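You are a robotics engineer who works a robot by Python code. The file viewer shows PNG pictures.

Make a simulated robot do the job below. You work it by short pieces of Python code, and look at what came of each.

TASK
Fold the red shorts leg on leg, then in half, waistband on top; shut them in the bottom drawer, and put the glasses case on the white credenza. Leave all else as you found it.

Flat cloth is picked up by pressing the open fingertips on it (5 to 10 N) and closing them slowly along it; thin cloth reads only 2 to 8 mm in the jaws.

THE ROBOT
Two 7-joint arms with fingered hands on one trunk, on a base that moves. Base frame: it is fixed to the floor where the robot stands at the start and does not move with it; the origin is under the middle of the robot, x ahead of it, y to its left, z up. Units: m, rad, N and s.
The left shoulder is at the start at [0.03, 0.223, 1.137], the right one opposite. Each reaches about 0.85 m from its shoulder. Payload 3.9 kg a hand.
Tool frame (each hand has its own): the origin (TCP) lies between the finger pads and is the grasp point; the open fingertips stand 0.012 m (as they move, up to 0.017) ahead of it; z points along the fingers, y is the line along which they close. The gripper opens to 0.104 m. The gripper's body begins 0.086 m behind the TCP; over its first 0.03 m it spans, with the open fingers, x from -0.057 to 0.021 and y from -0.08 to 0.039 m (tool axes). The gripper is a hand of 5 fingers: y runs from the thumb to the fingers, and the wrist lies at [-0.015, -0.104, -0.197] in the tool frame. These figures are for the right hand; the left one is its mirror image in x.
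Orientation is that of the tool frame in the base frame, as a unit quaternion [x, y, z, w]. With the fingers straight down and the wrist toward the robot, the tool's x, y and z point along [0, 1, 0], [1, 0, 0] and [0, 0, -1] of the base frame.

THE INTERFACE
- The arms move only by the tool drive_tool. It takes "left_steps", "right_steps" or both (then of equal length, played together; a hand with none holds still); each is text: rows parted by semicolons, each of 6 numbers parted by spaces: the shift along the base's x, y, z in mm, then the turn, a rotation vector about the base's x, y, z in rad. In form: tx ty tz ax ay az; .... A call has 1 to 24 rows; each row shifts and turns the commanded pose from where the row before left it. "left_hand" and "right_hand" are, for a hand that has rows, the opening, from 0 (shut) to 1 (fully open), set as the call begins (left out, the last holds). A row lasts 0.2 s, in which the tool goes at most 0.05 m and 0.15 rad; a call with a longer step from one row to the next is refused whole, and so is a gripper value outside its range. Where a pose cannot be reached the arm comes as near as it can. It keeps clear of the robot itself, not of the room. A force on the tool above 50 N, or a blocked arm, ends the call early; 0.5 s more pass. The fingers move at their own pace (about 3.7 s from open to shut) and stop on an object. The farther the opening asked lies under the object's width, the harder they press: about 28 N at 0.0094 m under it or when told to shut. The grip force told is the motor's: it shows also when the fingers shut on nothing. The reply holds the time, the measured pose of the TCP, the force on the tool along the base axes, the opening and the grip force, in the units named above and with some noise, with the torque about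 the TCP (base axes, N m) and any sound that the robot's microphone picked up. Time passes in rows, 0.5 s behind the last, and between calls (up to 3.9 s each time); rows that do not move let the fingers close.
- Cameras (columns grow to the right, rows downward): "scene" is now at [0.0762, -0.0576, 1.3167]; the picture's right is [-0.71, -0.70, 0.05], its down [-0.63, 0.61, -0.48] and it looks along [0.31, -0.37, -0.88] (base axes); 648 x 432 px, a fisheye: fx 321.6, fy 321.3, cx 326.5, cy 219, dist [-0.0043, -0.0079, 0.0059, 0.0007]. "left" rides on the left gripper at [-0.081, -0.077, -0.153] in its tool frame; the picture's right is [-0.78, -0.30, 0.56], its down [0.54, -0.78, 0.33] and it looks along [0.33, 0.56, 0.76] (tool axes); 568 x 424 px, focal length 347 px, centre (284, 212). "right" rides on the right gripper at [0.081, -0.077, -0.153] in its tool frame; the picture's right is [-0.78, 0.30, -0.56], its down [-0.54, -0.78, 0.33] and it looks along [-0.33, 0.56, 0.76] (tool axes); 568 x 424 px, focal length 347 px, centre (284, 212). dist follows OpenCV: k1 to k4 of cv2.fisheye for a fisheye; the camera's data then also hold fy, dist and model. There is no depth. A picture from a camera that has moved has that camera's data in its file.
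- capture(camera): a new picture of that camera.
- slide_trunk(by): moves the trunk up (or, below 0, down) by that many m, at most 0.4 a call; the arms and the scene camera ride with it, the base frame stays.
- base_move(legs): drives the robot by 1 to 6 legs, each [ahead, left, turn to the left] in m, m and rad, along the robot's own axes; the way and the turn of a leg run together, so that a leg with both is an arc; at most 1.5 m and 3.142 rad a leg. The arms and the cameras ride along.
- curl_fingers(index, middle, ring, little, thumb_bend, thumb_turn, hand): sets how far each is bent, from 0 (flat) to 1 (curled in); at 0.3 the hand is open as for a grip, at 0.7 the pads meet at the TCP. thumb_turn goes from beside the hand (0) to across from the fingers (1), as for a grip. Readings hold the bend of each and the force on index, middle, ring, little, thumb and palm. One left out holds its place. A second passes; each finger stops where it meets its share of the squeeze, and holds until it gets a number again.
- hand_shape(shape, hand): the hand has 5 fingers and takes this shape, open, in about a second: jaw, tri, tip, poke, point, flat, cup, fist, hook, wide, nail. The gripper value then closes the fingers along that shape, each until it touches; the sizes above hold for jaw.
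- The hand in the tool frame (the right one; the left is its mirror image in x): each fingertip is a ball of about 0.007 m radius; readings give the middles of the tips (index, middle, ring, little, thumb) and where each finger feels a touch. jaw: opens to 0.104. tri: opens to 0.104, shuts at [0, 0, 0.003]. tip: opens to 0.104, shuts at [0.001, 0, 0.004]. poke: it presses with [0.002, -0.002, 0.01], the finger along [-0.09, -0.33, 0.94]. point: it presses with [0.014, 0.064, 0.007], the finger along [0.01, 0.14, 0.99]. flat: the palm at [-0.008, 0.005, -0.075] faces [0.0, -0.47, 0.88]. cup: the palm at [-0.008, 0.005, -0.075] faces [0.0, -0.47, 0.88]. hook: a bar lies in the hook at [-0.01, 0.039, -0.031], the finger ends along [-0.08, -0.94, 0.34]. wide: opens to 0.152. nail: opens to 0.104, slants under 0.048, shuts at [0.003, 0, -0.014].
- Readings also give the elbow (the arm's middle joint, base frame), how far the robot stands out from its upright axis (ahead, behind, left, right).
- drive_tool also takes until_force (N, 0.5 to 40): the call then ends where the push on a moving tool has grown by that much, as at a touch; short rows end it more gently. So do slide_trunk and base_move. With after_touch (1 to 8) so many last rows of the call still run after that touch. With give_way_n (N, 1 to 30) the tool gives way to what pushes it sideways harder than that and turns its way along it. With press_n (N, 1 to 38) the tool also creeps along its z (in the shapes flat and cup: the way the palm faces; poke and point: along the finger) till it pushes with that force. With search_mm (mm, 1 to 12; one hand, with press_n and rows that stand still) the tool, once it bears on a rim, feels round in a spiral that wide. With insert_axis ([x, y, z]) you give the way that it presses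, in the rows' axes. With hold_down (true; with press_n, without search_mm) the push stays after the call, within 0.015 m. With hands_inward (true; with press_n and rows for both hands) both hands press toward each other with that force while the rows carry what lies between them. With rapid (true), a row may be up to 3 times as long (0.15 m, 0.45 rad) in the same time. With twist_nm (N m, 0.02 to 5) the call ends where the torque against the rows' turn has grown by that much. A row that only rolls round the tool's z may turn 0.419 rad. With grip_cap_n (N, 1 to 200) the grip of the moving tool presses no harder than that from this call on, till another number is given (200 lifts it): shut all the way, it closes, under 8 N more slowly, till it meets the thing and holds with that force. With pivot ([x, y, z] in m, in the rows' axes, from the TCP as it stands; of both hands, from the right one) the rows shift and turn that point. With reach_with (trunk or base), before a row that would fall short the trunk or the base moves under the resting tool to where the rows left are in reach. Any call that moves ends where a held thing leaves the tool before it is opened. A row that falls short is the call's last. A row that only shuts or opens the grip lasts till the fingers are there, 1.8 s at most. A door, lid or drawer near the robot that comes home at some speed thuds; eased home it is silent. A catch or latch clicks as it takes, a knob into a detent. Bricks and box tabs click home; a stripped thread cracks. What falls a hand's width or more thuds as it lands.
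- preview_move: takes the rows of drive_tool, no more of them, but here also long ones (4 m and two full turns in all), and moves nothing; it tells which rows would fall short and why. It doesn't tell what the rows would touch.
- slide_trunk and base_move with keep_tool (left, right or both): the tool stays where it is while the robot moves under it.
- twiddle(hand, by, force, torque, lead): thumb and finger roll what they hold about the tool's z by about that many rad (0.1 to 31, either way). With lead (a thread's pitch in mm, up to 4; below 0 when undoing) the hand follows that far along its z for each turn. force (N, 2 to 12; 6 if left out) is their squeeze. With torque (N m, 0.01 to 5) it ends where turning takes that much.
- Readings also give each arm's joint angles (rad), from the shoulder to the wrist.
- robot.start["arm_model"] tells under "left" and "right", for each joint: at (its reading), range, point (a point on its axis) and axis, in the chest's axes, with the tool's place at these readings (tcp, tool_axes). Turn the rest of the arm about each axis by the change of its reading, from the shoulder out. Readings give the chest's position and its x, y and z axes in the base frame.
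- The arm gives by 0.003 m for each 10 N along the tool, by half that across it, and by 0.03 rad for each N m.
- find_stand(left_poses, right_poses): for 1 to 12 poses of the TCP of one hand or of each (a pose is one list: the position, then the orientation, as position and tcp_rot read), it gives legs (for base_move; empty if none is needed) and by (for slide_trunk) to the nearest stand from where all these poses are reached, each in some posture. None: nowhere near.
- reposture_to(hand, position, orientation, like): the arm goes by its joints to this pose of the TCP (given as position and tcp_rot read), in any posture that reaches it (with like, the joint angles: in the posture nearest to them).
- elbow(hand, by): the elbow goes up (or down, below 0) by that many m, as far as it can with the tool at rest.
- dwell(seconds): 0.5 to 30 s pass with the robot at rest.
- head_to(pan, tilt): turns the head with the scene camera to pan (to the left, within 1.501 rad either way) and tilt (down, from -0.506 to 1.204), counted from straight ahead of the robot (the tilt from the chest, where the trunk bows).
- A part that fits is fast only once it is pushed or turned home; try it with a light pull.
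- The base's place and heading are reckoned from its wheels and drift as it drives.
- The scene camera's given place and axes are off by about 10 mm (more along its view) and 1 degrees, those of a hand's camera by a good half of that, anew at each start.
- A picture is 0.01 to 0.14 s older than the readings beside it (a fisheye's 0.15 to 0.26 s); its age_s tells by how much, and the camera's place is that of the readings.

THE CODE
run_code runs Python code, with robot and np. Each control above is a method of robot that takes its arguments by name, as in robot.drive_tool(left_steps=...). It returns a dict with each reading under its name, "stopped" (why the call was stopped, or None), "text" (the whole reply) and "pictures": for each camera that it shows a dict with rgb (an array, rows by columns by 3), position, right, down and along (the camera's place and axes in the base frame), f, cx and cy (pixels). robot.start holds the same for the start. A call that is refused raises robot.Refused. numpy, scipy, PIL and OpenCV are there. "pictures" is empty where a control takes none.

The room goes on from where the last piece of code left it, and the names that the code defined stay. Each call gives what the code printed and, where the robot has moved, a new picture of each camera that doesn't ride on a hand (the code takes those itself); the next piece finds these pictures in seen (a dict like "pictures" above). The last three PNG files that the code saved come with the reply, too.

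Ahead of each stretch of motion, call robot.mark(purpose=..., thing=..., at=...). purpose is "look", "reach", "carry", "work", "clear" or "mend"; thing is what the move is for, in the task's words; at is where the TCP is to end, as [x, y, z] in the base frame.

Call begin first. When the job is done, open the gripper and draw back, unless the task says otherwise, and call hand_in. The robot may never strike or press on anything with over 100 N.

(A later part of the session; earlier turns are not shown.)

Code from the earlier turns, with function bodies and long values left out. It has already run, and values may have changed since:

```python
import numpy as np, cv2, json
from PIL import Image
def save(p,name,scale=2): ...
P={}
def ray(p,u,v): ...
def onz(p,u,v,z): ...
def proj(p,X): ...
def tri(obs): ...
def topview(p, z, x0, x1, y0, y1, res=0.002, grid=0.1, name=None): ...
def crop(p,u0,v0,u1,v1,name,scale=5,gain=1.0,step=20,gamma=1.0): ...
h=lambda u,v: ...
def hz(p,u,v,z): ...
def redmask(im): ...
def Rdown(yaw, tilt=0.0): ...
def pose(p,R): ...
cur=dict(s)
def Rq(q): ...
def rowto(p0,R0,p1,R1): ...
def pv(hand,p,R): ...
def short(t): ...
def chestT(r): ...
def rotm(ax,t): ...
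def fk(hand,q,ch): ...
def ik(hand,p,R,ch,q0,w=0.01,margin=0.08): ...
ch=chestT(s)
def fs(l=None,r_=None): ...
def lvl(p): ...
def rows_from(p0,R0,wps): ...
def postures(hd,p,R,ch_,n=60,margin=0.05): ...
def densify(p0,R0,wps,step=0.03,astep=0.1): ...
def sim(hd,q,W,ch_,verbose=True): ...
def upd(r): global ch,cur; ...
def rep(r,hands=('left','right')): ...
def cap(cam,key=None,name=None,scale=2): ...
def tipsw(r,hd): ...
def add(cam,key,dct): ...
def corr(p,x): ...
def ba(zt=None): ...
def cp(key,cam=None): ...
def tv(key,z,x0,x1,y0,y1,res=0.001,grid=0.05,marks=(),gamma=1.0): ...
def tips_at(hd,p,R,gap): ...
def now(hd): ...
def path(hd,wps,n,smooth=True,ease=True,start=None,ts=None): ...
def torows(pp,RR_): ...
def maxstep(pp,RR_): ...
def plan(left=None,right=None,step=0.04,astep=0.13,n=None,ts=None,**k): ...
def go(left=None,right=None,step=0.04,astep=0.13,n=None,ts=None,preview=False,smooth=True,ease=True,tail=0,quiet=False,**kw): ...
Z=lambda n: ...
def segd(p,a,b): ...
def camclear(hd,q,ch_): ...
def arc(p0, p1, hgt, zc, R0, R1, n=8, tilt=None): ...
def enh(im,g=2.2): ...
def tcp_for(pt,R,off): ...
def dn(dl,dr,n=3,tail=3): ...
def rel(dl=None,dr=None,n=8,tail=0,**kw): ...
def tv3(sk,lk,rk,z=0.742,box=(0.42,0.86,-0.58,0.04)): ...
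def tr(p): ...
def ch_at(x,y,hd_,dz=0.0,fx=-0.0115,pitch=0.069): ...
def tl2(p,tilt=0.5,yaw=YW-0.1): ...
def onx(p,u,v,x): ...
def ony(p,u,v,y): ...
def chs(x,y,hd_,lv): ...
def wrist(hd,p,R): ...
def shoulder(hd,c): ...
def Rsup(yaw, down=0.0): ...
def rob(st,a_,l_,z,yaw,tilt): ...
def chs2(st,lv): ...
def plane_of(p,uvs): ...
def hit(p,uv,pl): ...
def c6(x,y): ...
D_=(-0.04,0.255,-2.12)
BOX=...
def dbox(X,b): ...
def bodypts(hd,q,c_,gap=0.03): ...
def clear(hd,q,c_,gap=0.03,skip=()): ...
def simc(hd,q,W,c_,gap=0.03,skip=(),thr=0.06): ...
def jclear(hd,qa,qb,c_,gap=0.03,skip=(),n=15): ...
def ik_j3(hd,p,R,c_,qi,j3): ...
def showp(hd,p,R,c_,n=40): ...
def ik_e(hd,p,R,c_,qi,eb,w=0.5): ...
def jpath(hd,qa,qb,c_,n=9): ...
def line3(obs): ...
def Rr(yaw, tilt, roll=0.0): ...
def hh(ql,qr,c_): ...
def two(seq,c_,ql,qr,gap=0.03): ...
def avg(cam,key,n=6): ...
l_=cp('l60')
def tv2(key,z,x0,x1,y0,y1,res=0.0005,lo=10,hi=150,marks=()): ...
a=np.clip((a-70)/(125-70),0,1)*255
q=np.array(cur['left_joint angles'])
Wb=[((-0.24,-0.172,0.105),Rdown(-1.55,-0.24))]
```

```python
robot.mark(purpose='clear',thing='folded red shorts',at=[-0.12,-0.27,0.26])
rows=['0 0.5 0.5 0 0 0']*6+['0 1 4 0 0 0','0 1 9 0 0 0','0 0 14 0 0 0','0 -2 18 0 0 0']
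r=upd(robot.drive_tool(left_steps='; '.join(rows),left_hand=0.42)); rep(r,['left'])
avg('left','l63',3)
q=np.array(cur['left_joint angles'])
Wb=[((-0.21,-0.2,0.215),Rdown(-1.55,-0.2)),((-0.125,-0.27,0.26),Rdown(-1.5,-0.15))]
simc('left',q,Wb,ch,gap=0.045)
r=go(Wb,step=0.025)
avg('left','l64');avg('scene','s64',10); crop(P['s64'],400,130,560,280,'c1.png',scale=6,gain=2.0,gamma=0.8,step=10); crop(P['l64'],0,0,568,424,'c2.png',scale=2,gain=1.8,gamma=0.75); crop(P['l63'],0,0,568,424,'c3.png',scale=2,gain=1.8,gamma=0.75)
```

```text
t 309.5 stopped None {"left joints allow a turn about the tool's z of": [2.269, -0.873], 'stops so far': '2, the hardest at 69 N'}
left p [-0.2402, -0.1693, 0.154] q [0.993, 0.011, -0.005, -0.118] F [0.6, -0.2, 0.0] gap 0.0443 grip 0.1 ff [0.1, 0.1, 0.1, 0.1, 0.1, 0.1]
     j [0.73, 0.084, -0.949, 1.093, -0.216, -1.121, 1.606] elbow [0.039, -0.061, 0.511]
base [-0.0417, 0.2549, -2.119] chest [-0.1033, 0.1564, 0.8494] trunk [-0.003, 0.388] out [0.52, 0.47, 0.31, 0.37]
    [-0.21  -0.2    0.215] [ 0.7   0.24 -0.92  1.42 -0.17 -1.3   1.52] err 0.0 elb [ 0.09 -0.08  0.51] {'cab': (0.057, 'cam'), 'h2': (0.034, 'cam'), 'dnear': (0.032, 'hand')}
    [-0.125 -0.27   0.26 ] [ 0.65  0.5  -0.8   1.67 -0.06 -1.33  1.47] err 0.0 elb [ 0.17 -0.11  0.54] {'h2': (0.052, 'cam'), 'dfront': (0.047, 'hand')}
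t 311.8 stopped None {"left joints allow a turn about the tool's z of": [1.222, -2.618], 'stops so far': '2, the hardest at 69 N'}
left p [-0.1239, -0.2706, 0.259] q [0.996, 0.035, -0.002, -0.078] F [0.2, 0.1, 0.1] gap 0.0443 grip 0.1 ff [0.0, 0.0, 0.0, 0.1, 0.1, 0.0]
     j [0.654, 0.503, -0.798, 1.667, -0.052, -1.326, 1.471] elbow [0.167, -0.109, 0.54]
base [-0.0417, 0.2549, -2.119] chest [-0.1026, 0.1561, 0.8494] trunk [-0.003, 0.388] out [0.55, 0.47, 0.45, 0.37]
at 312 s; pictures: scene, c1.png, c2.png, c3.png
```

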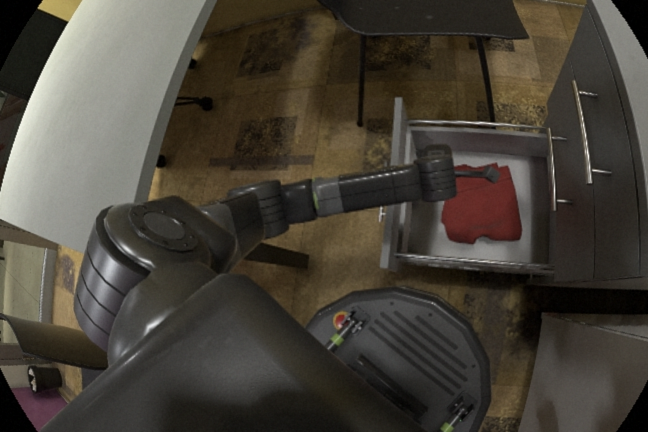

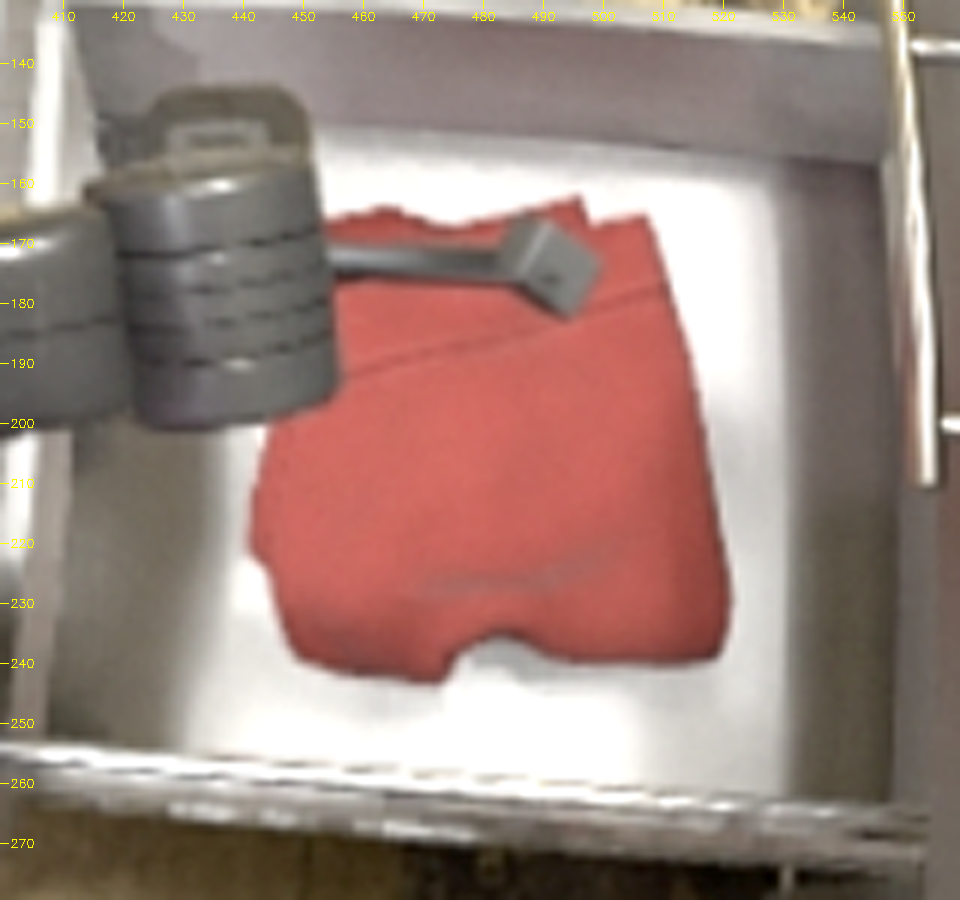

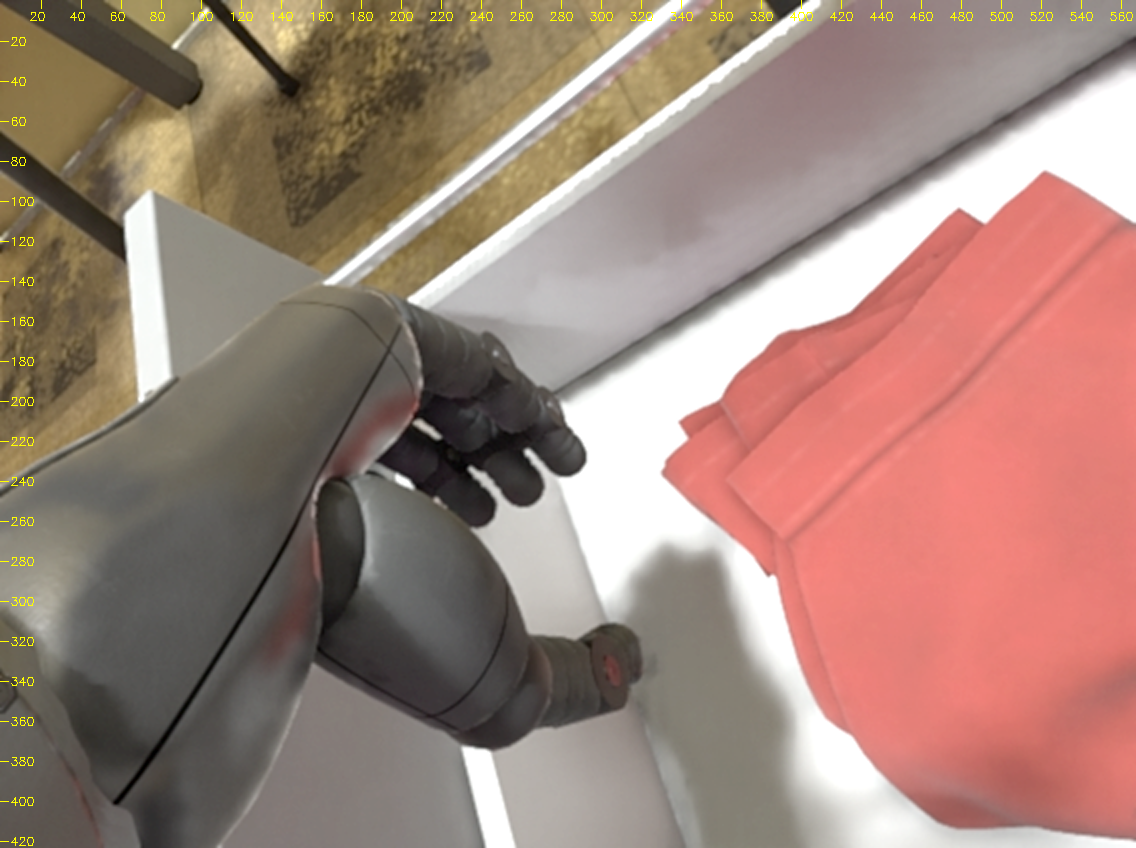

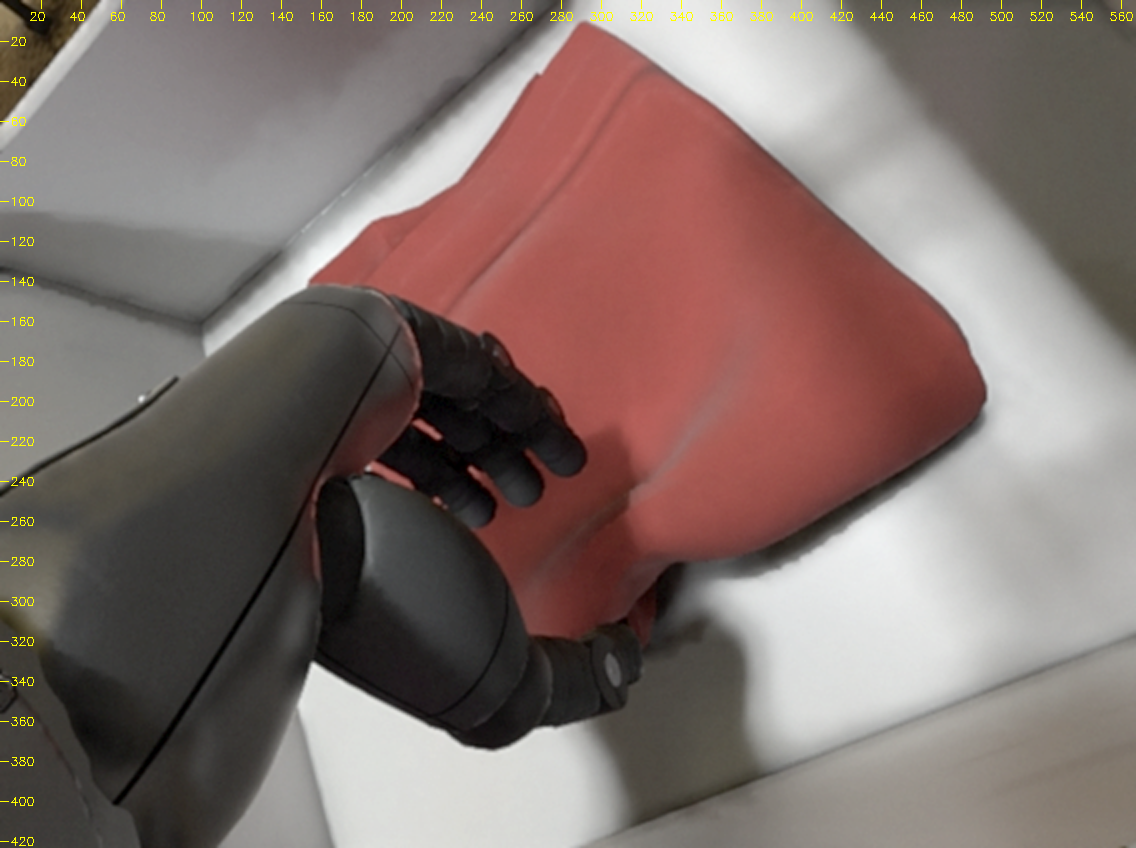

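```python
Image.fromarray(np.hstack([tv2('l64',0.082,-0.40,0.0,-0.44,-0.08,res=0.0006,hi=170),tv2('s64',0.085,-0.40,0.0,-0.44,-0.08,res=0.0006,hi=170)])).save('t.png')
crop(P['l64'],315,140,450,310,'c1.png',scale=6,gain=1.7,gamma=1.1,step=10)
l_=cp('l64'); s_=cp('s62')
for nm,uv in dict(A1=(331,236),A2=(339,210),notch=(385,287),Wc=(364,241),Ws=(394,270),pl=(360,200),B=(479,104),Wm=(522,86)).items(): print(nm,[onz(l_,*uv,z).round(3) for z in(0.075,0.09,0.105)])
print(tri([(l_,522,86),(cp('s64'),507.3,165.3)]),tri([(l_,479,104),(cp('s64'),496,162)]))
print([onz(l_,*uv,0.07).round(3) for uv in[(277,198),(305,310),(340,420),(400,130)]])
```

```text
A1 [array([-0.099, -0.338,  0.075]), array([-0.103, -0.333,  0.09 ]), array([-0.108, -0.328,  0.105])]
A2 [array([-0.119, -0.36 ,  0.075]), array([-0.123, -0.354,  0.09 ]), array([-0.127, -0.349,  0.105])]
notch [array([-0.129, -0.266,  0.075]), array([-0.132, -0.264,  0.09 ]), array([-0.136, -0.262,  0.105])]
Wc [array([-0.129, -0.317,  0.075]), array([-0.133, -0.313,  0.09 ]), array([-0.136, -0.309,  0.105])]
Ws [array([-0.144, -0.277,  0.075]), array([-0.147, -0.275,  0.09 ]), array([-0.149, -0.273,  0.105])]
pl [array([-0.144, -0.359,  0.075]), array([-0.147, -0.353,  0.09 ]), array([-0.15 , -0.347,  0.105])]
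B [array([-0.286, -0.385,  0.075]), array([-0.283, -0.378,  0.09 ]), array([-0.279, -0.371,  0.105])]
Wm [array([-0.321, -0.379,  0.075]), array([-0.317, -0.372,  0.09 ]), array([-0.312, -0.365,  0.105])]
(array([-0.3205, -0.3781,  0.0773]), [0.0004, 0.0004]) (array([-0.2888, -0.3934,  0.0588]), [0.001, 0.001])
[array([-0.052, -0.417,  0.07 ]), array([-0.036, -0.279,  0.07 ]), array([-0.031, -0.169,  0.07 ]), array([-0.214, -0.408,  0.07 ])]
at 312 s; pictures: t.png, c1.png
```

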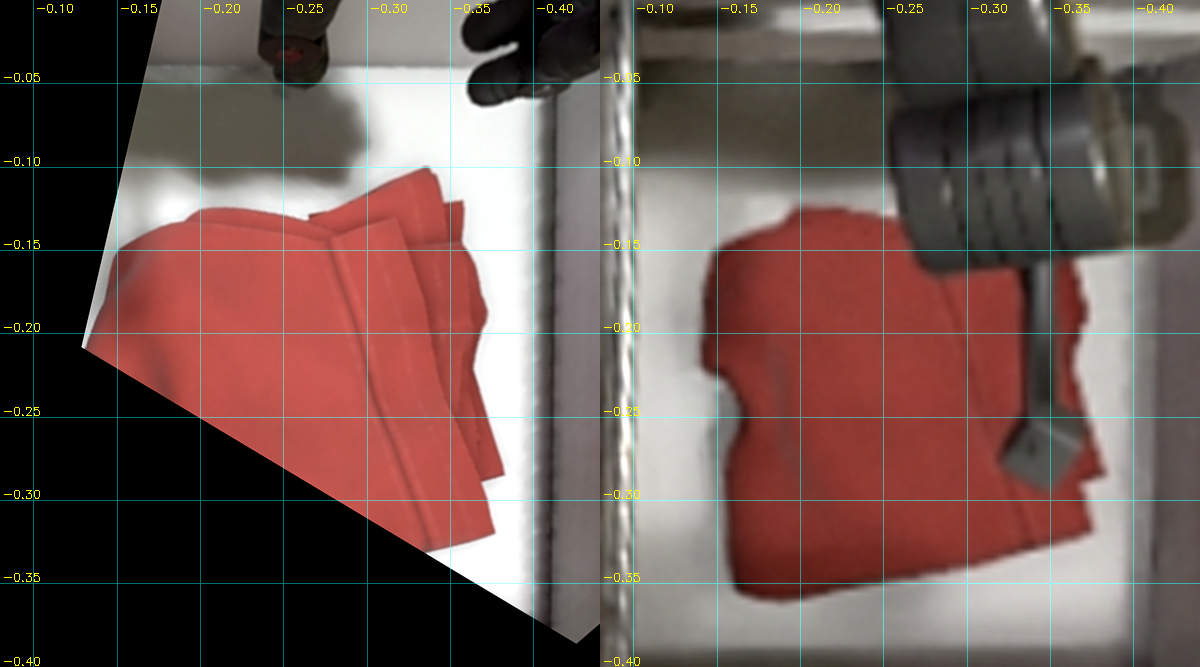

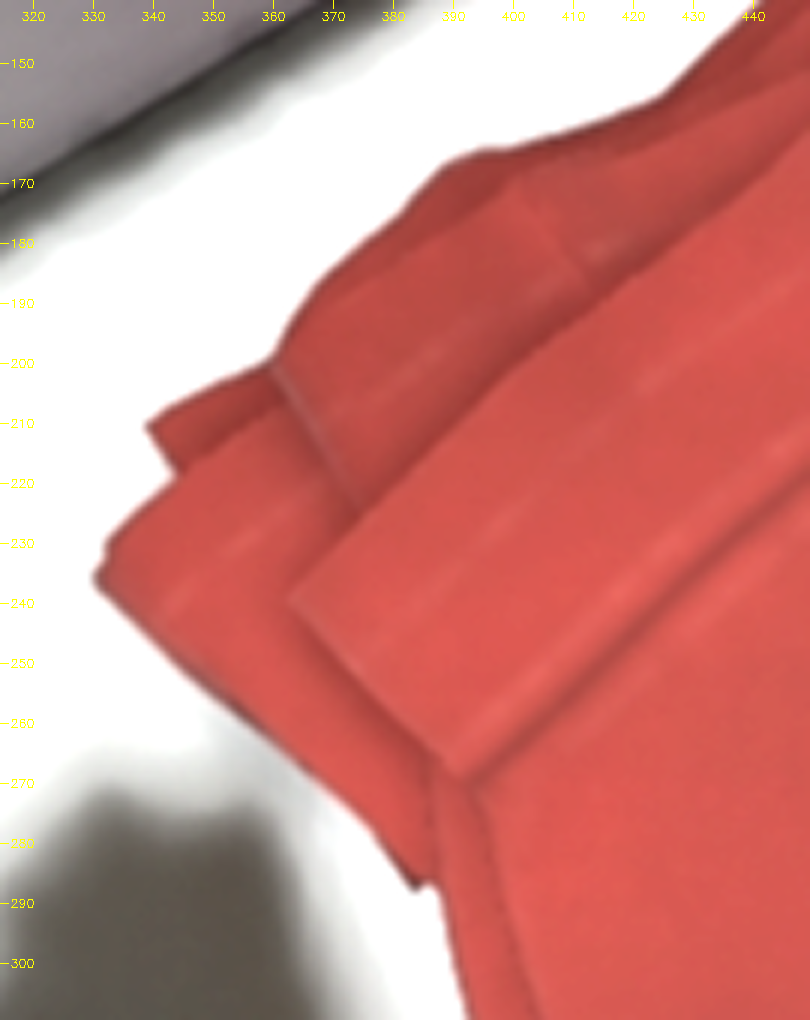

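```python
print('back wall',onz(cp('l56'),*h(963,107),0.07).round(3),onz(cp('l61'),400,0,0.07).round(3),onz(cp('l61'),565,97,0.07).round(3))
F_=(-0.08,0.255,-2.45); cF=chs2(F_,-0.25)
BOX['cab']=((-0.95,-0.463,0.295),(-0.389,-0.041,0.657))
q=np.array(cur['left_joint angles']); p0,R0=now('left')
for t in(0.33,0.66,1):
    st=np.array(D_)+(np.array(F_)-np.array(D_))*t; c_=chs2(st,-0.25); q,e,ea,pts=ik('left',p0,R0,c_,q); print(q.round(2),pts[3].round(2),{k:v for k,v in clear('left',q,c_).items() if v[0]<0.06})
RS=Rdown(-1.95,-0.02)
W=[((-0.23,-0.26,0.19),Rdown(-1.85,-0.05)),((-0.28,-0.255,0.125),RS),((-0.28,-0.255,0.088),RS),((-0.32,-0.26,0.088),RS),((-0.362,-0.265,0.088),RS)]
_=simc('left',q,W,cF,gap=0.08)
# body-frame leg for the base move
def leg(to):
    x,y,th=cur['robot x, y, heading']; dth=to[2]-th; d=np.array([to[0]-x,to[1]-y]); m=th+dth/2
    k=1 if abs(dth)<1e-6 else (dth/2)/np.sin(dth/2)
    return [float(k*(d[0]*np.cos(m)+d[1]*np.sin(m))),float(k*(-d[0]*np.sin(m)+d[1]*np.cos(m))),float(dth)]
print(leg(F_))
```

```text
back wall [-0.452 -0.418  0.07 ] [-0.454 -0.288  0.07 ] [-0.45  -0.162  0.07 ]
[ 0.94  0.57 -0.61  1.76 -0.07 -1.3   1.47] [ 0.16 -0.11  0.55] {'dfront': (0.045, 'hand')}
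[ 0.79  0.69 -0.51  1.82 -0.03 -1.25  1.57] [ 0.16 -0.12  0.57] {'dfront': (0.045, 'hand')}
[ 0.59  0.8  -0.39  1.87 -0.01 -1.17  1.69] [ 0.15 -0.14  0.61] {'dfront': (0.045, 'hand')}
    [-0.23 -0.26  0.19] [ 0.87  0.57 -0.63  1.52 -0.27 -0.96  1.52] err 0.0 elb [ 0.07 -0.13  0.55] {'h2': (0.051, 'cam')}
    [-0.28  -0.255  0.125] [ 1.03  0.38 -0.71  1.12 -0.44 -0.74  1.57] err 0.0 elb [-0.   -0.12  0.52] {'cab': (0.041, 'cam'), 'dnear': (0.054, 'cam')}
    [-0.28  -0.255  0.088] [ 1.1   0.29 -0.71  0.86 -0.56 -0.6   1.69] err 0.0 elb [-0.04 -0.11  0.51] {'cab': (0.048, 'cam'), 'dnear': (0.045, 'cam')}
    [-0.32  -0.26   0.088] [ 1.2   0.2  -0.72  0.72 -0.57 -0.59  1.68] err 0.0 elb [-0.08 -0.11  0.51] {'cab': (0.035, 'cam'), 'dnear': (0.048, 'cam')}
    [-0.362 -0.265  0.088] [ 1.34  0.09 -0.73  0.48 -0.61 -0.53  1.73] err 0.0 elb [-0.14 -0.11  0.52] {'cab': (0.03, 'cam'), 'h2': (0.049, 'fore'), 'dnear': (0.053, 'cam')}
[0.025111520102116515, -0.029150954781729986, -0.33099999999999996]
at 312 s; pictures: none, as the robot has not moved
```

```python
robot.mark(purpose='mend',thing='pleat in the folded red shorts',at=[-0.365,-0.26,0.088])
r=go([((-0.225,-0.255,0.2),Rdown(-1.95,-0.05))],step=0.03)
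r=upd(robot.base_move(legs=[leg(F_)],keep_tool='left')); rep(r)
avg('left','l65',3);avg('scene','s65',4); save(P['s65'],'s65.png',2)
Image.fromarray(np.hstack([tv2('l65',0.085,-0.46,-0.02,-0.44,-0.06,res=0.0007,hi=170),tv2('s65',0.085,-0.46,-0.02,-0.44,-0.06,res=0.0007,hi=170)])).save('t.png')
```

```text
t 313.5 stopped None {"left joints allow a turn about the tool's z of": [1.047, -1.571], 'stops so far': '2, the hardest at 69 N'}
left p [-0.2266, -0.2552, 0.2001] q [0.981, -0.191, 0.005, -0.021] F [0.3, 0.0, 0.2] gap 0.0443 grip 0.1 ff [0.1, 0.0, 0.0, 0.0, 0.0, 0.0]
     j [0.792, 0.314, -1.011, 1.302, -0.208, -0.958, 1.306] elbow [0.093, -0.113, 0.527]
base [-0.0417, 0.2549, -2.119] chest [-0.1031, 0.1561, 0.8493] trunk [-0.003, 0.388] out [0.6, 0.47, 0.39, 0.37]
t 316.7 stopped None {'stops so far': '2, the hardest at 69 N'}
left p [-0.2249, -0.2544, 0.2007] q [0.982, -0.189, 0.003, -0.023] F [0.2, 0.0, 0.2] gap 0.0443 grip 0.1 ff [0.0, 0.0, 0.0, 0.1, 0.0, 0.0]
     j [0.48, 0.716, -0.834, 1.58, -0.223, -0.937, 1.623] elbow [0.076, -0.169, 0.573]
right p [-0.3606, 0.4187, 0.3585] q [0.904, -0.424, -0.023, 0.047] F [0.2, -0.5, 0.1] gap 0.0307 grip 0.0 ff [0.0, 0.0, 0.1, 0.0, 0.0, 0.0]
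     j [-1.023, 0.248, 0.185, 2.126, 0.152, 0.15, 0.154] elbow [-0.146, 0.599, 0.804]
base [-0.0832, 0.254, -2.454] chest [-0.1681, 0.1825, 0.8498] trunk [-0.003, 0.388] out [0.49, 0.47, 0.51, 0.37]
at 317 s; pictures: scene, s65.png, t.png
```

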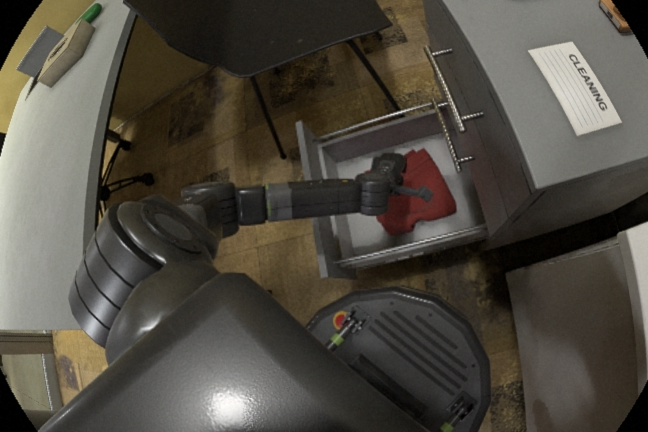

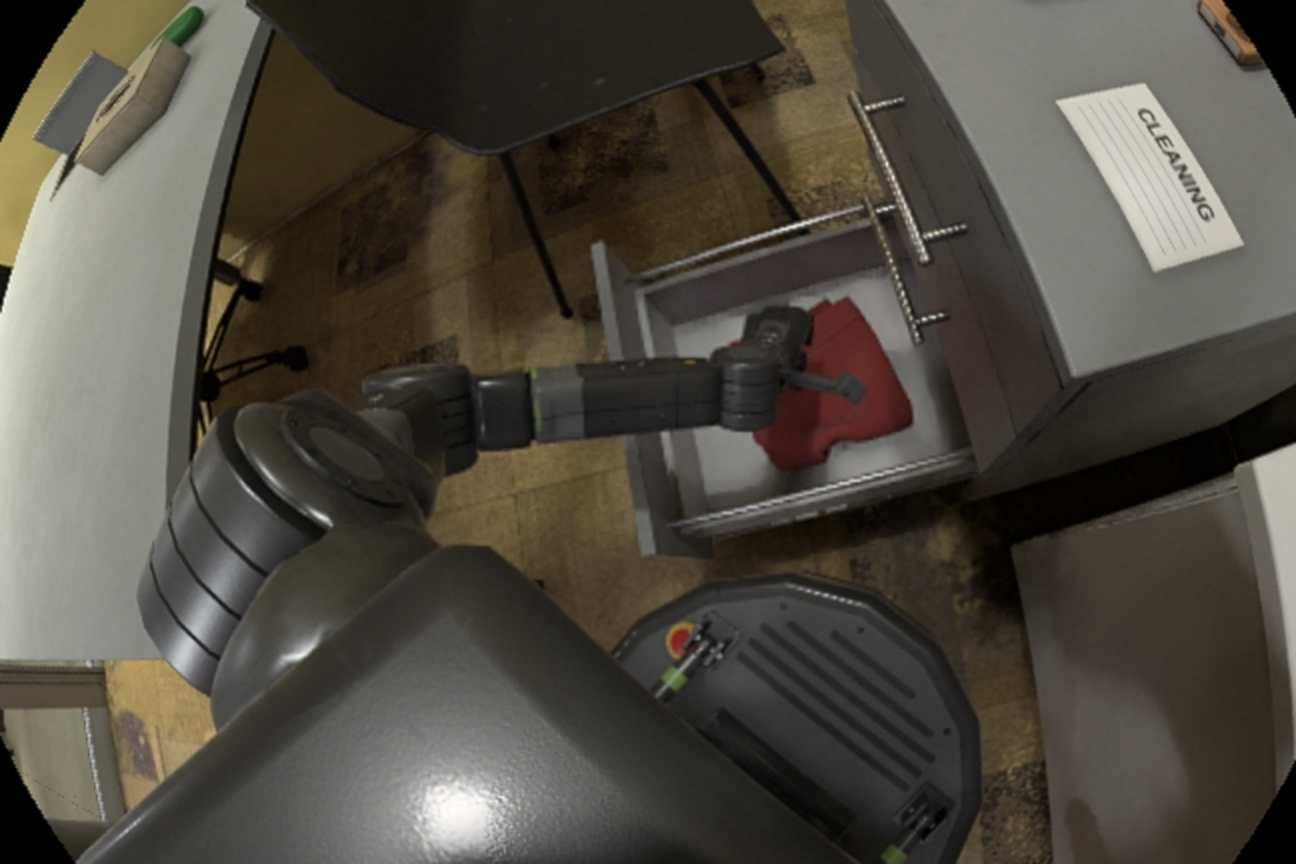

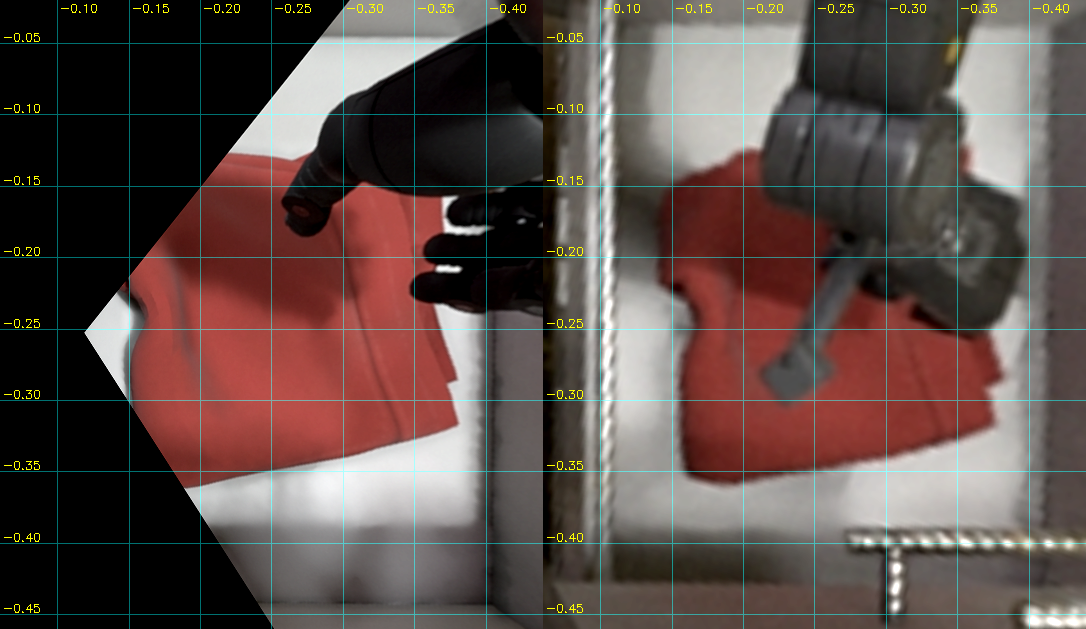

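```python
RS=Rdown(-2.15,0.0)
r=go([((-0.27,-0.255,0.15),Rdown(-2.1,0)),((-0.287,-0.255,0.115),RS)],step=0.025)
r=rel([0,0,-36],n=9,until_force=2.0)
print(tipsw(cur,'left').round(3))
r=rel([-40,-2,0],n=8,press_n=2.5)
avg('left','l66',3);avg('scene','s66',4); crop(P['s66'],285,100,500,290,'c1.png',scale=5,gain=1.8,gamma=0.8,step=10); crop(P['l66'],0,0,568,424,'c2.png',scale=2,gain=1.8,gamma=0.75)
```

```text
t 318.4 stopped None {"left joints allow a turn about the tool's z of": [1.571, -1.571], 'stops so far': '2, the hardest at 69 N'}
left p [-0.2869, -0.2544, 0.115] q [0.959, -0.285, -0.001, -0.001] F [0.3, 0.0, 0.1] gap 0.0443 grip 0.1 ff [0.1, 0.0, 0.0, 0.0, 0.0, 0.0]
     j [0.644, 0.44, -0.89, 1.038, -0.447, -0.592, 1.611] elbow [-0.009, -0.138, 0.531]
base [-0.0831, 0.254, -2.454] chest [-0.1683, 0.1824, 0.8498] trunk [-0.003, 0.388] out [0.55, 0.47, 0.43, 0.37]
t 320.3 stopped stopped in row 7 (left hand): the force on the tool changed by as much as was asked; the commanded pose now lies on the row's line, as far along as the tool got {"left joints allow a turn about the tool's z of": [1.396, -1.222], 'stops so far': '2, the hardest at 69 N', 'stopped in row 7 (left hand)': "the force on the tool changed by as much as was asked; the commanded pose now lies on the row's line, as far along as the tool got"}
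left p [-0.287, -0.2551, 0.0959] q [0.959, -0.285, 0.0, -0.001] F [0.5, -0.2, 1.9] gap 0.0425 grip 0.1 ff [0.1, 0.1, 0.0, 0.0, 0.0, 0.0]
     j [0.674, 0.386, -0.901, 0.902, -0.524, -0.527, 1.688] elbow [-0.027, -0.132, 0.526]
base [-0.0831, 0.254, -2.454] chest [-0.1684, 0.1825, 0.8496] trunk [-0.003, 0.388] out [0.55, 0.47, 0.41, 0.37]
[[-0.308 -0.276  0.092]
 [-0.294 -0.285  0.093]
 [-0.28  -0.294  0.096]
 [-0.27  -0.305  0.108]
 [-0.27  -0.231  0.093]]
t 322.5 stopped None {"left joints allow a turn about the tool's z of": [1.047, -0.873], 'stops so far': '2, the hardest at 69 N'}
left p [-0.3266, -0.2562, 0.0936] q [0.959, -0.285, 0.001, -0.002] F [1.5, -0.1, 1.1] gap 0.0437 grip 0.1 ff [0.1, 0.0, 0.1, 0.0, 0.0, 0.0]
     j [0.757, 0.29, -0.901, 0.768, -0.513, -0.508, 1.655] elbow [-0.068, -0.126, 0.523]
base [-0.0831, 0.254, -2.454] chest [-0.1686, 0.1824, 0.8495] trunk [-0.003, 0.388] out [0.58, 0.47, 0.38, 0.37]
at 323 s; pictures: scene, c1.png, c2.png
```

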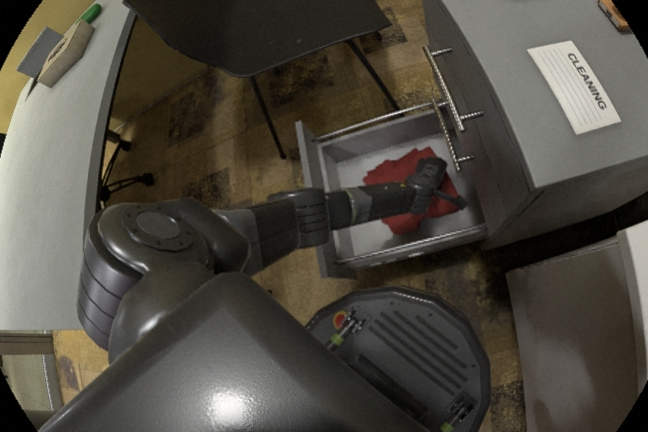

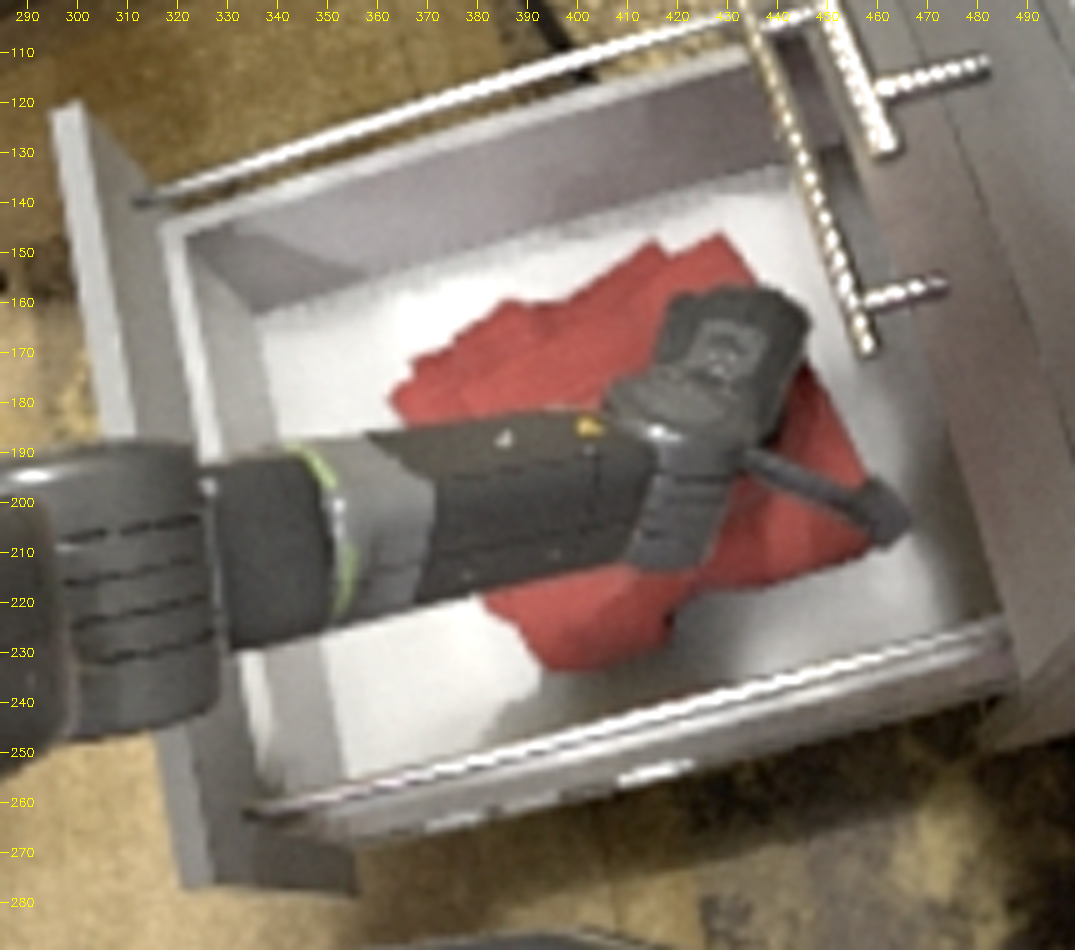

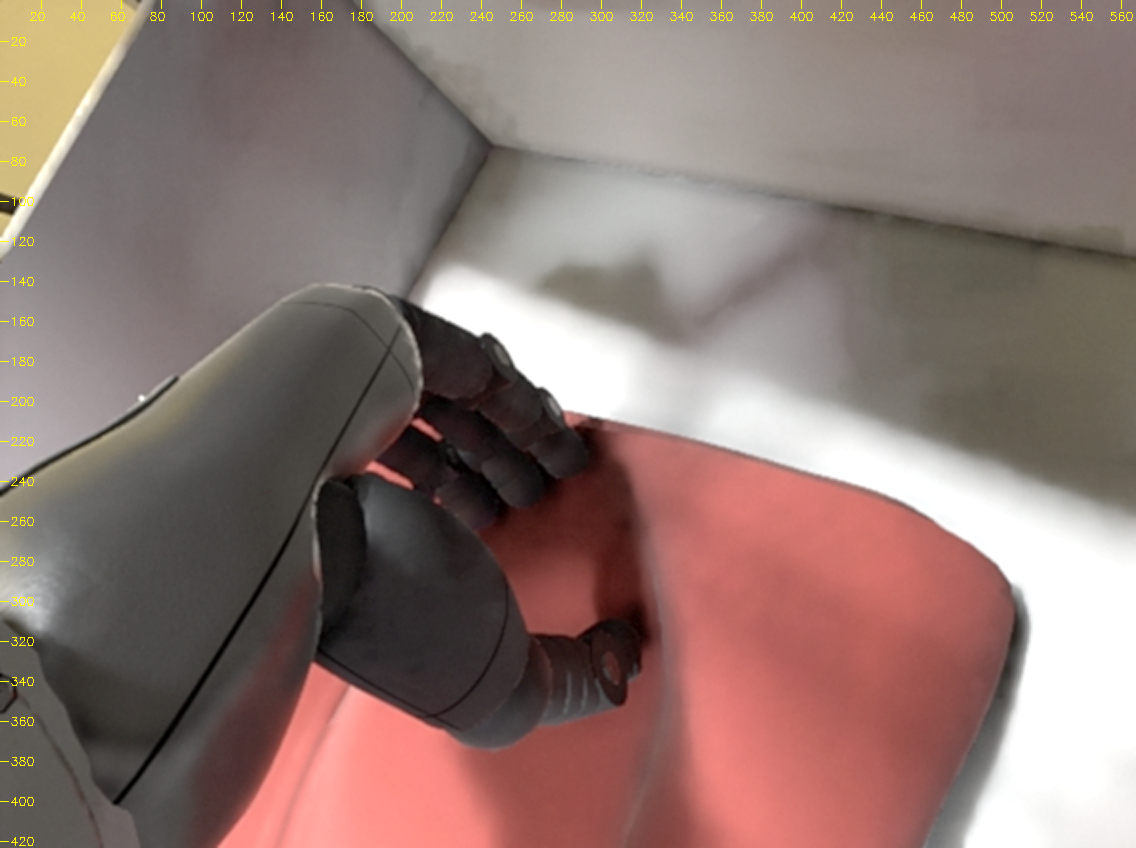

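```python
Image.fromarray(np.hstack([tv2('s64',0.085,-0.44,-0.02,-0.44,-0.08,res=0.0007,hi=170),tv2('s66',0.085,-0.44,-0.02,-0.44,-0.08,res=0.0007,hi=170,marks=tipsw(cur,'left'))])).save('t.png')
```

```text
at 323 s; pictures: t.png
```

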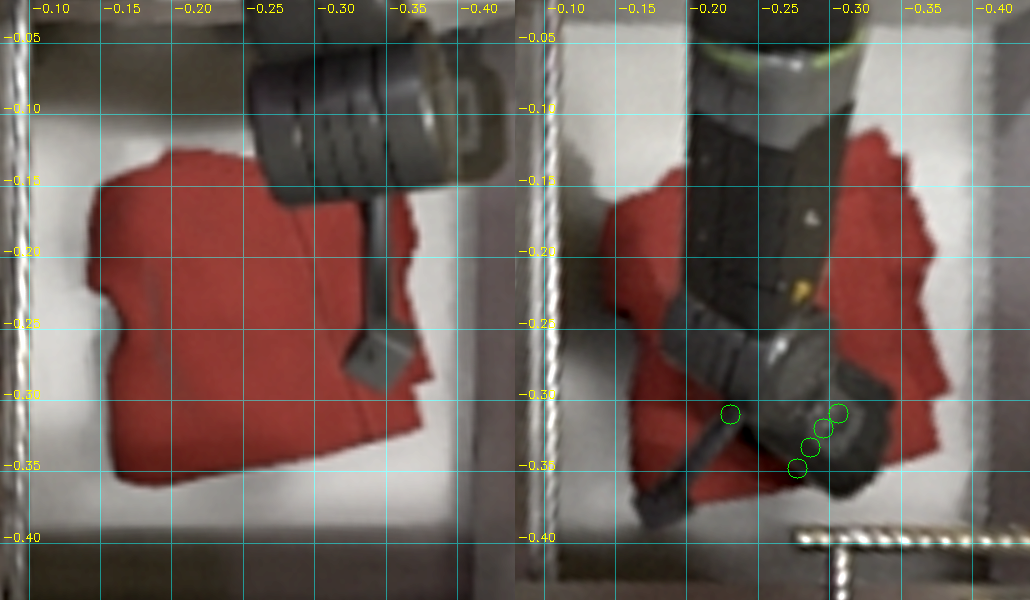

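```python
robot.mark(purpose='mend',thing='pleat in the folded red shorts',at=[-0.073,-0.32,0.087])
q=np.array(cur['left_joint angles'])
RA=Rr(-1.5,-0.05,-0.1)
W=[((-0.315,-0.257,0.135),Rdown(-2.12,0)),((-0.24,-0.285,0.16),Rdown(-1.85,-0.03)),((-0.145,-0.325,0.145),RA)]
simc('left',q,W+[((-0.14,-0.332,0.087),RA),((-0.072,-0.315,0.085),Rr(-1.5,-0.05,-0.5))],ch,gap=0.005)
r=go(W,step=0.03)
r=upd(robot.hand_shape(shape='poke',hand='left')); rep(r,['left']); print(cur['left_fingertips'])
avg('left','l67',4);avg('scene','s67',4); crop(P['l67'],0,0,568,424,'c2.png',scale=2,gain=1.8,gamma=0.75)
Image.fromarray(np.hstack([tv2('l67',0.08,-0.25,0.0,-0.43,-0.23,res=0.0004,hi=170),tv2('s67',0.08,-0.25,0.0,-0.43,-0.23,res=0.0004,hi=170)])).save('t.png')
```

```text
[-0.315 -0.257  0.135] [ 0.69  0.43 -0.9   1.09 -0.37 -0.69  1.55] err 0.0 elb [-0.02 -0.14  0.53] {'cab': (0.024, 'cam'), 'dnear': (0.042, 'cam')}
    [-0.24  -0.285  0.16 ] [ 0.55  0.57 -0.78  1.31 -0.27 -0.86  1.65] err 0.0 elb [ 0.04 -0.15  0.55] {'cab': (0.038, 'cam')}
    [-0.145 -0.325  0.145] [ 0.5   0.6  -0.67  1.22 -0.18 -0.98  1.77] err 0.0 elb [ 0.05 -0.15  0.55] {'dinner': (0.058, 'hand'), 'dfar': (0.052, 'hand')}
    [-0.14  -0.332  0.087] [ 0.61  0.46 -0.7   0.82 -0.29 -0.75  1.85] err 0.0 elb [ 0.   -0.14  0.53] {'dfront': (0.058, 'fore'), 'dinner': (0.051, 'hand'), 'dfar': (0.045, 'hand')}
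    [-0.072 -0.315  0.085] [ 0.67  0.37 -0.76  0.65 -0.29 -1.02  1.68] err 0.0 elb [-0.03 -0.13  0.52] {'dfront': (0.018, 'hand'), 'dinner': (0.005, 'hand'), 'dfar': (0.048, 'hand')}
t 325.4 stopped None {"left joints allow a turn about the tool's z of": [2.269, -1.571], 'stops so far': '2, the hardest at 69 N'}
left p [-0.1445, -0.325, 0.1448] q [0.998, 0.035, 0.049, -0.023] F [0.1, -0.3, 0.1] gap 0.0428 grip 0.0 ff [0.0, 0.0, 0.1, 0.0, 0.0, 0.0]
     j [0.492, 0.593, -0.653, 1.22, -0.19, -0.972, 1.759] elbow [0.053, -0.148, 0.551]
base [-0.0831, 0.254, -2.454] chest [-0.1681, 0.1821, 0.8495] trunk [-0.003, 0.388] out [0.47, 0.47, 0.47, 0.37]
t 327.0 stopped None {'stops so far': '2, the hardest at 69 N'}
left p [-0.1449, -0.3252, 0.1453] q [0.998, 0.035, 0.05, -0.022] F [0.2, -0.2, 0.2] gap 0.0 grip 0.1 ff [0.0, 0.1, 0.0, 0.0, 0.0, 0.1]
     j [0.492, 0.593, -0.654, 1.222, -0.19, -0.974, 1.758] elbow [0.053, -0.149, 0.551]
base [-0.0831, 0.2539, -2.454] chest [-0.1681, 0.1821, 0.8495] trunk [-0.003, 0.388] out [0.47, 0.47, 0.47, 0.37]
[[-0.0018, 0.006, 0.004], [0.0093, -0.0044, -0.0454], [0.0245, -0.0063, -0.0506], [0.038, -0.0092, -0.0561], [-0.0107, 0.0024, -0.0399]]
at 327 s; pictures: scene, c2.png, t.png
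```

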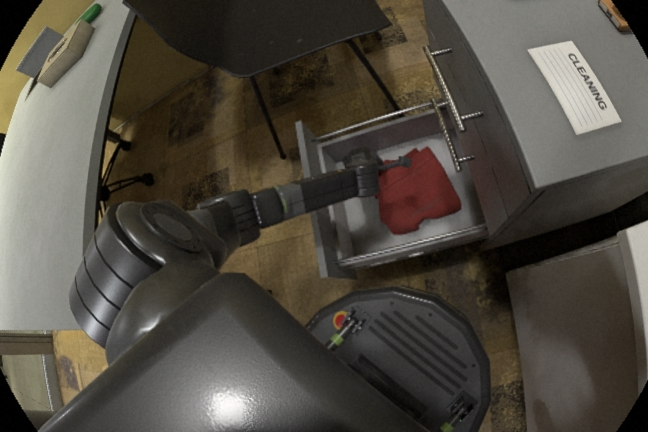

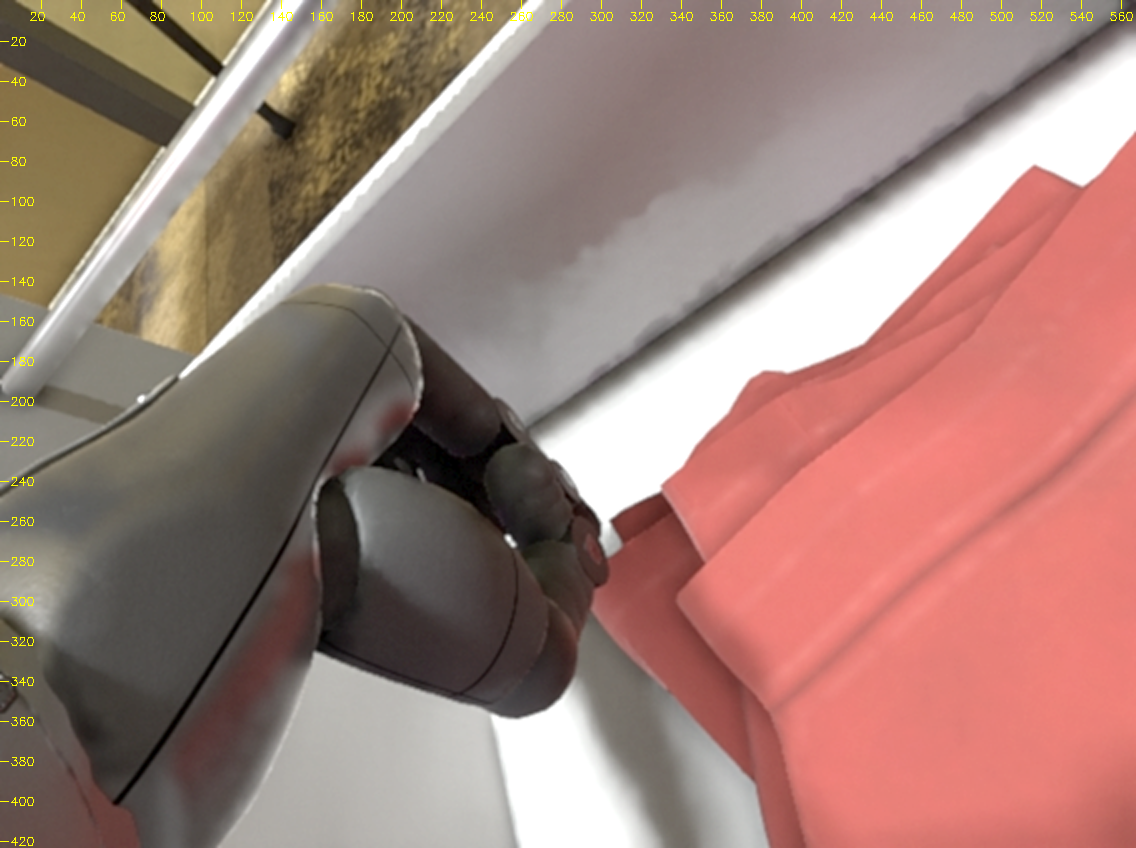

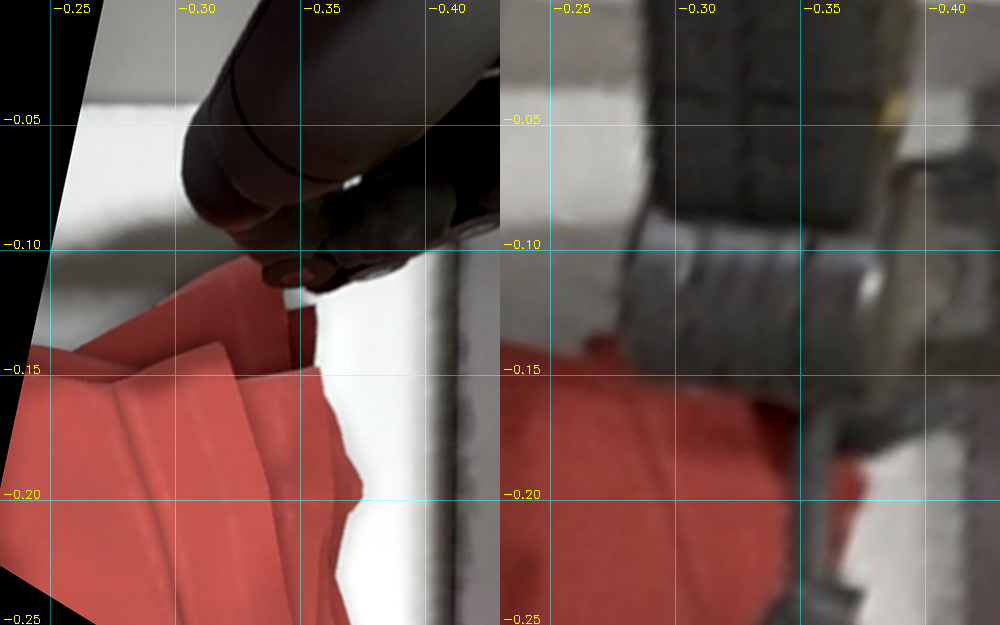

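```python
FT=np.array([-0.0018,0.006,0.004])
A0=np.array([-0.136,-0.336,0.10])
r=go([(tcp_for(A0,RA,FT),RA)],step=0.015)
r=rel([0,0,-28],n=8,until_force=4)
tip=tipsw(cur,'left')[0]; print(tip.round(4))
avg('left','l68',2)
RB=Rr(-1.5,-0.05,-0.3)
r=go([(tcp_for(tip+[0.035,0.008,0],RB,FT),RB)],step=0.006,astep=0.04,press_n=4)
print(tipsw(cur,'left')[0].round(4))
avg('left','l69',3);avg('scene','s69',4); crop(P['l68'],150,0,568,424,'c1.png',scale=2,gain=1.8,gamma=0.75);crop(P['l69'],150,0,568,424,'c2.png',scale=2,gain=1.8,gamma=0.75)
Image.fromarray(np.hstack([tv2('s67',0.085,-0.44,-0.02,-0.44,-0.08,res=0.0007,hi=170),tv2('s69',0.085,-0.44,-0.02,-0.44,-0.08,res=0.0007,hi=170)])).save('t.png')
```

```text
t 328.3 stopped None {"left joints allow a turn about the tool's z of": [1.745, -1.047], 'stops so far': '2, the hardest at 69 N'}
left p [-0.1352, -0.3302, 0.1039] q [0.998, 0.038, 0.049, -0.023] F [0.2, -0.2, 0.4] gap 0.0 grip 0.0 ff [0.0, 0.0, 0.0, 0.0, 0.0, 0.0]
     j [0.552, 0.504, -0.66, 0.965, -0.258, -0.815, 1.803] elbow [0.024, -0.139, 0.538]
base [-0.0831, 0.254, -2.454] chest [-0.1682, 0.1822, 0.8495] trunk [-0.003, 0.388] out [0.47, 0.47, 0.47, 0.37]
t 330.1 stopped stopped in row 7 (left hand): the force on the tool changed by as much as was asked; the commanded pose now lies on the row's line, as far along as the tool got {"left joints allow a turn about the tool's z of": [1.571, -0.873], 'stops so far': '2, the hardest at 69 N', 'stopped in row 7 (left hand)': "the force on the tool changed by as much as was asked; the commanded pose now lies on the row's line, as far along as the tool got"}
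left p [-0.1356, -0.3307, 0.0891] q [0.998, 0.039, 0.049, -0.023] F [-0.2, -0.3, 2.4] gap 0.0 grip 0.0 ff [0.0, 0.0, 0.1, 0.0, 0.1, 0.0]
     j [0.586, 0.459, -0.661, 0.848, -0.298, -0.754, 1.827] elbow [0.007, -0.136, 0.532]
base [-0.0831, 0.254, -2.454] chest [-0.1682, 0.1824, 0.8495] trunk [-0.003, 0.388] out [0.47, 0.47, 0.47, 0.37]
[-0.1377 -0.3297  0.086 ]
t 332.1 stopped None {"left joints allow a turn about the tool's z of": [1.745, -0.698], 'stops so far': '2, the hardest at 69 N'}
left p [-0.103, -0.3159, 0.0908] q [0.988, 0.037, 0.146, -0.02] F [-0.6, -0.7, 1.0] gap 0.0 grip 0.1 ff [0.1, 0.0, 0.0, 0.0, 0.1, 0.1]
     j [0.581, 0.44, -0.682, 0.853, -0.295, -0.932, 1.73] elbow [0.005, -0.13, 0.529]
base [-0.0831, 0.254, -2.454] chest [-0.1682, 0.1823, 0.8495] trunk [-0.003, 0.388] out [0.44, 0.47, 0.47, 0.37]
[-0.1041 -0.3167  0.0875]
at 332 s; pictures: scene, c1.png, c2.png, t.png
```

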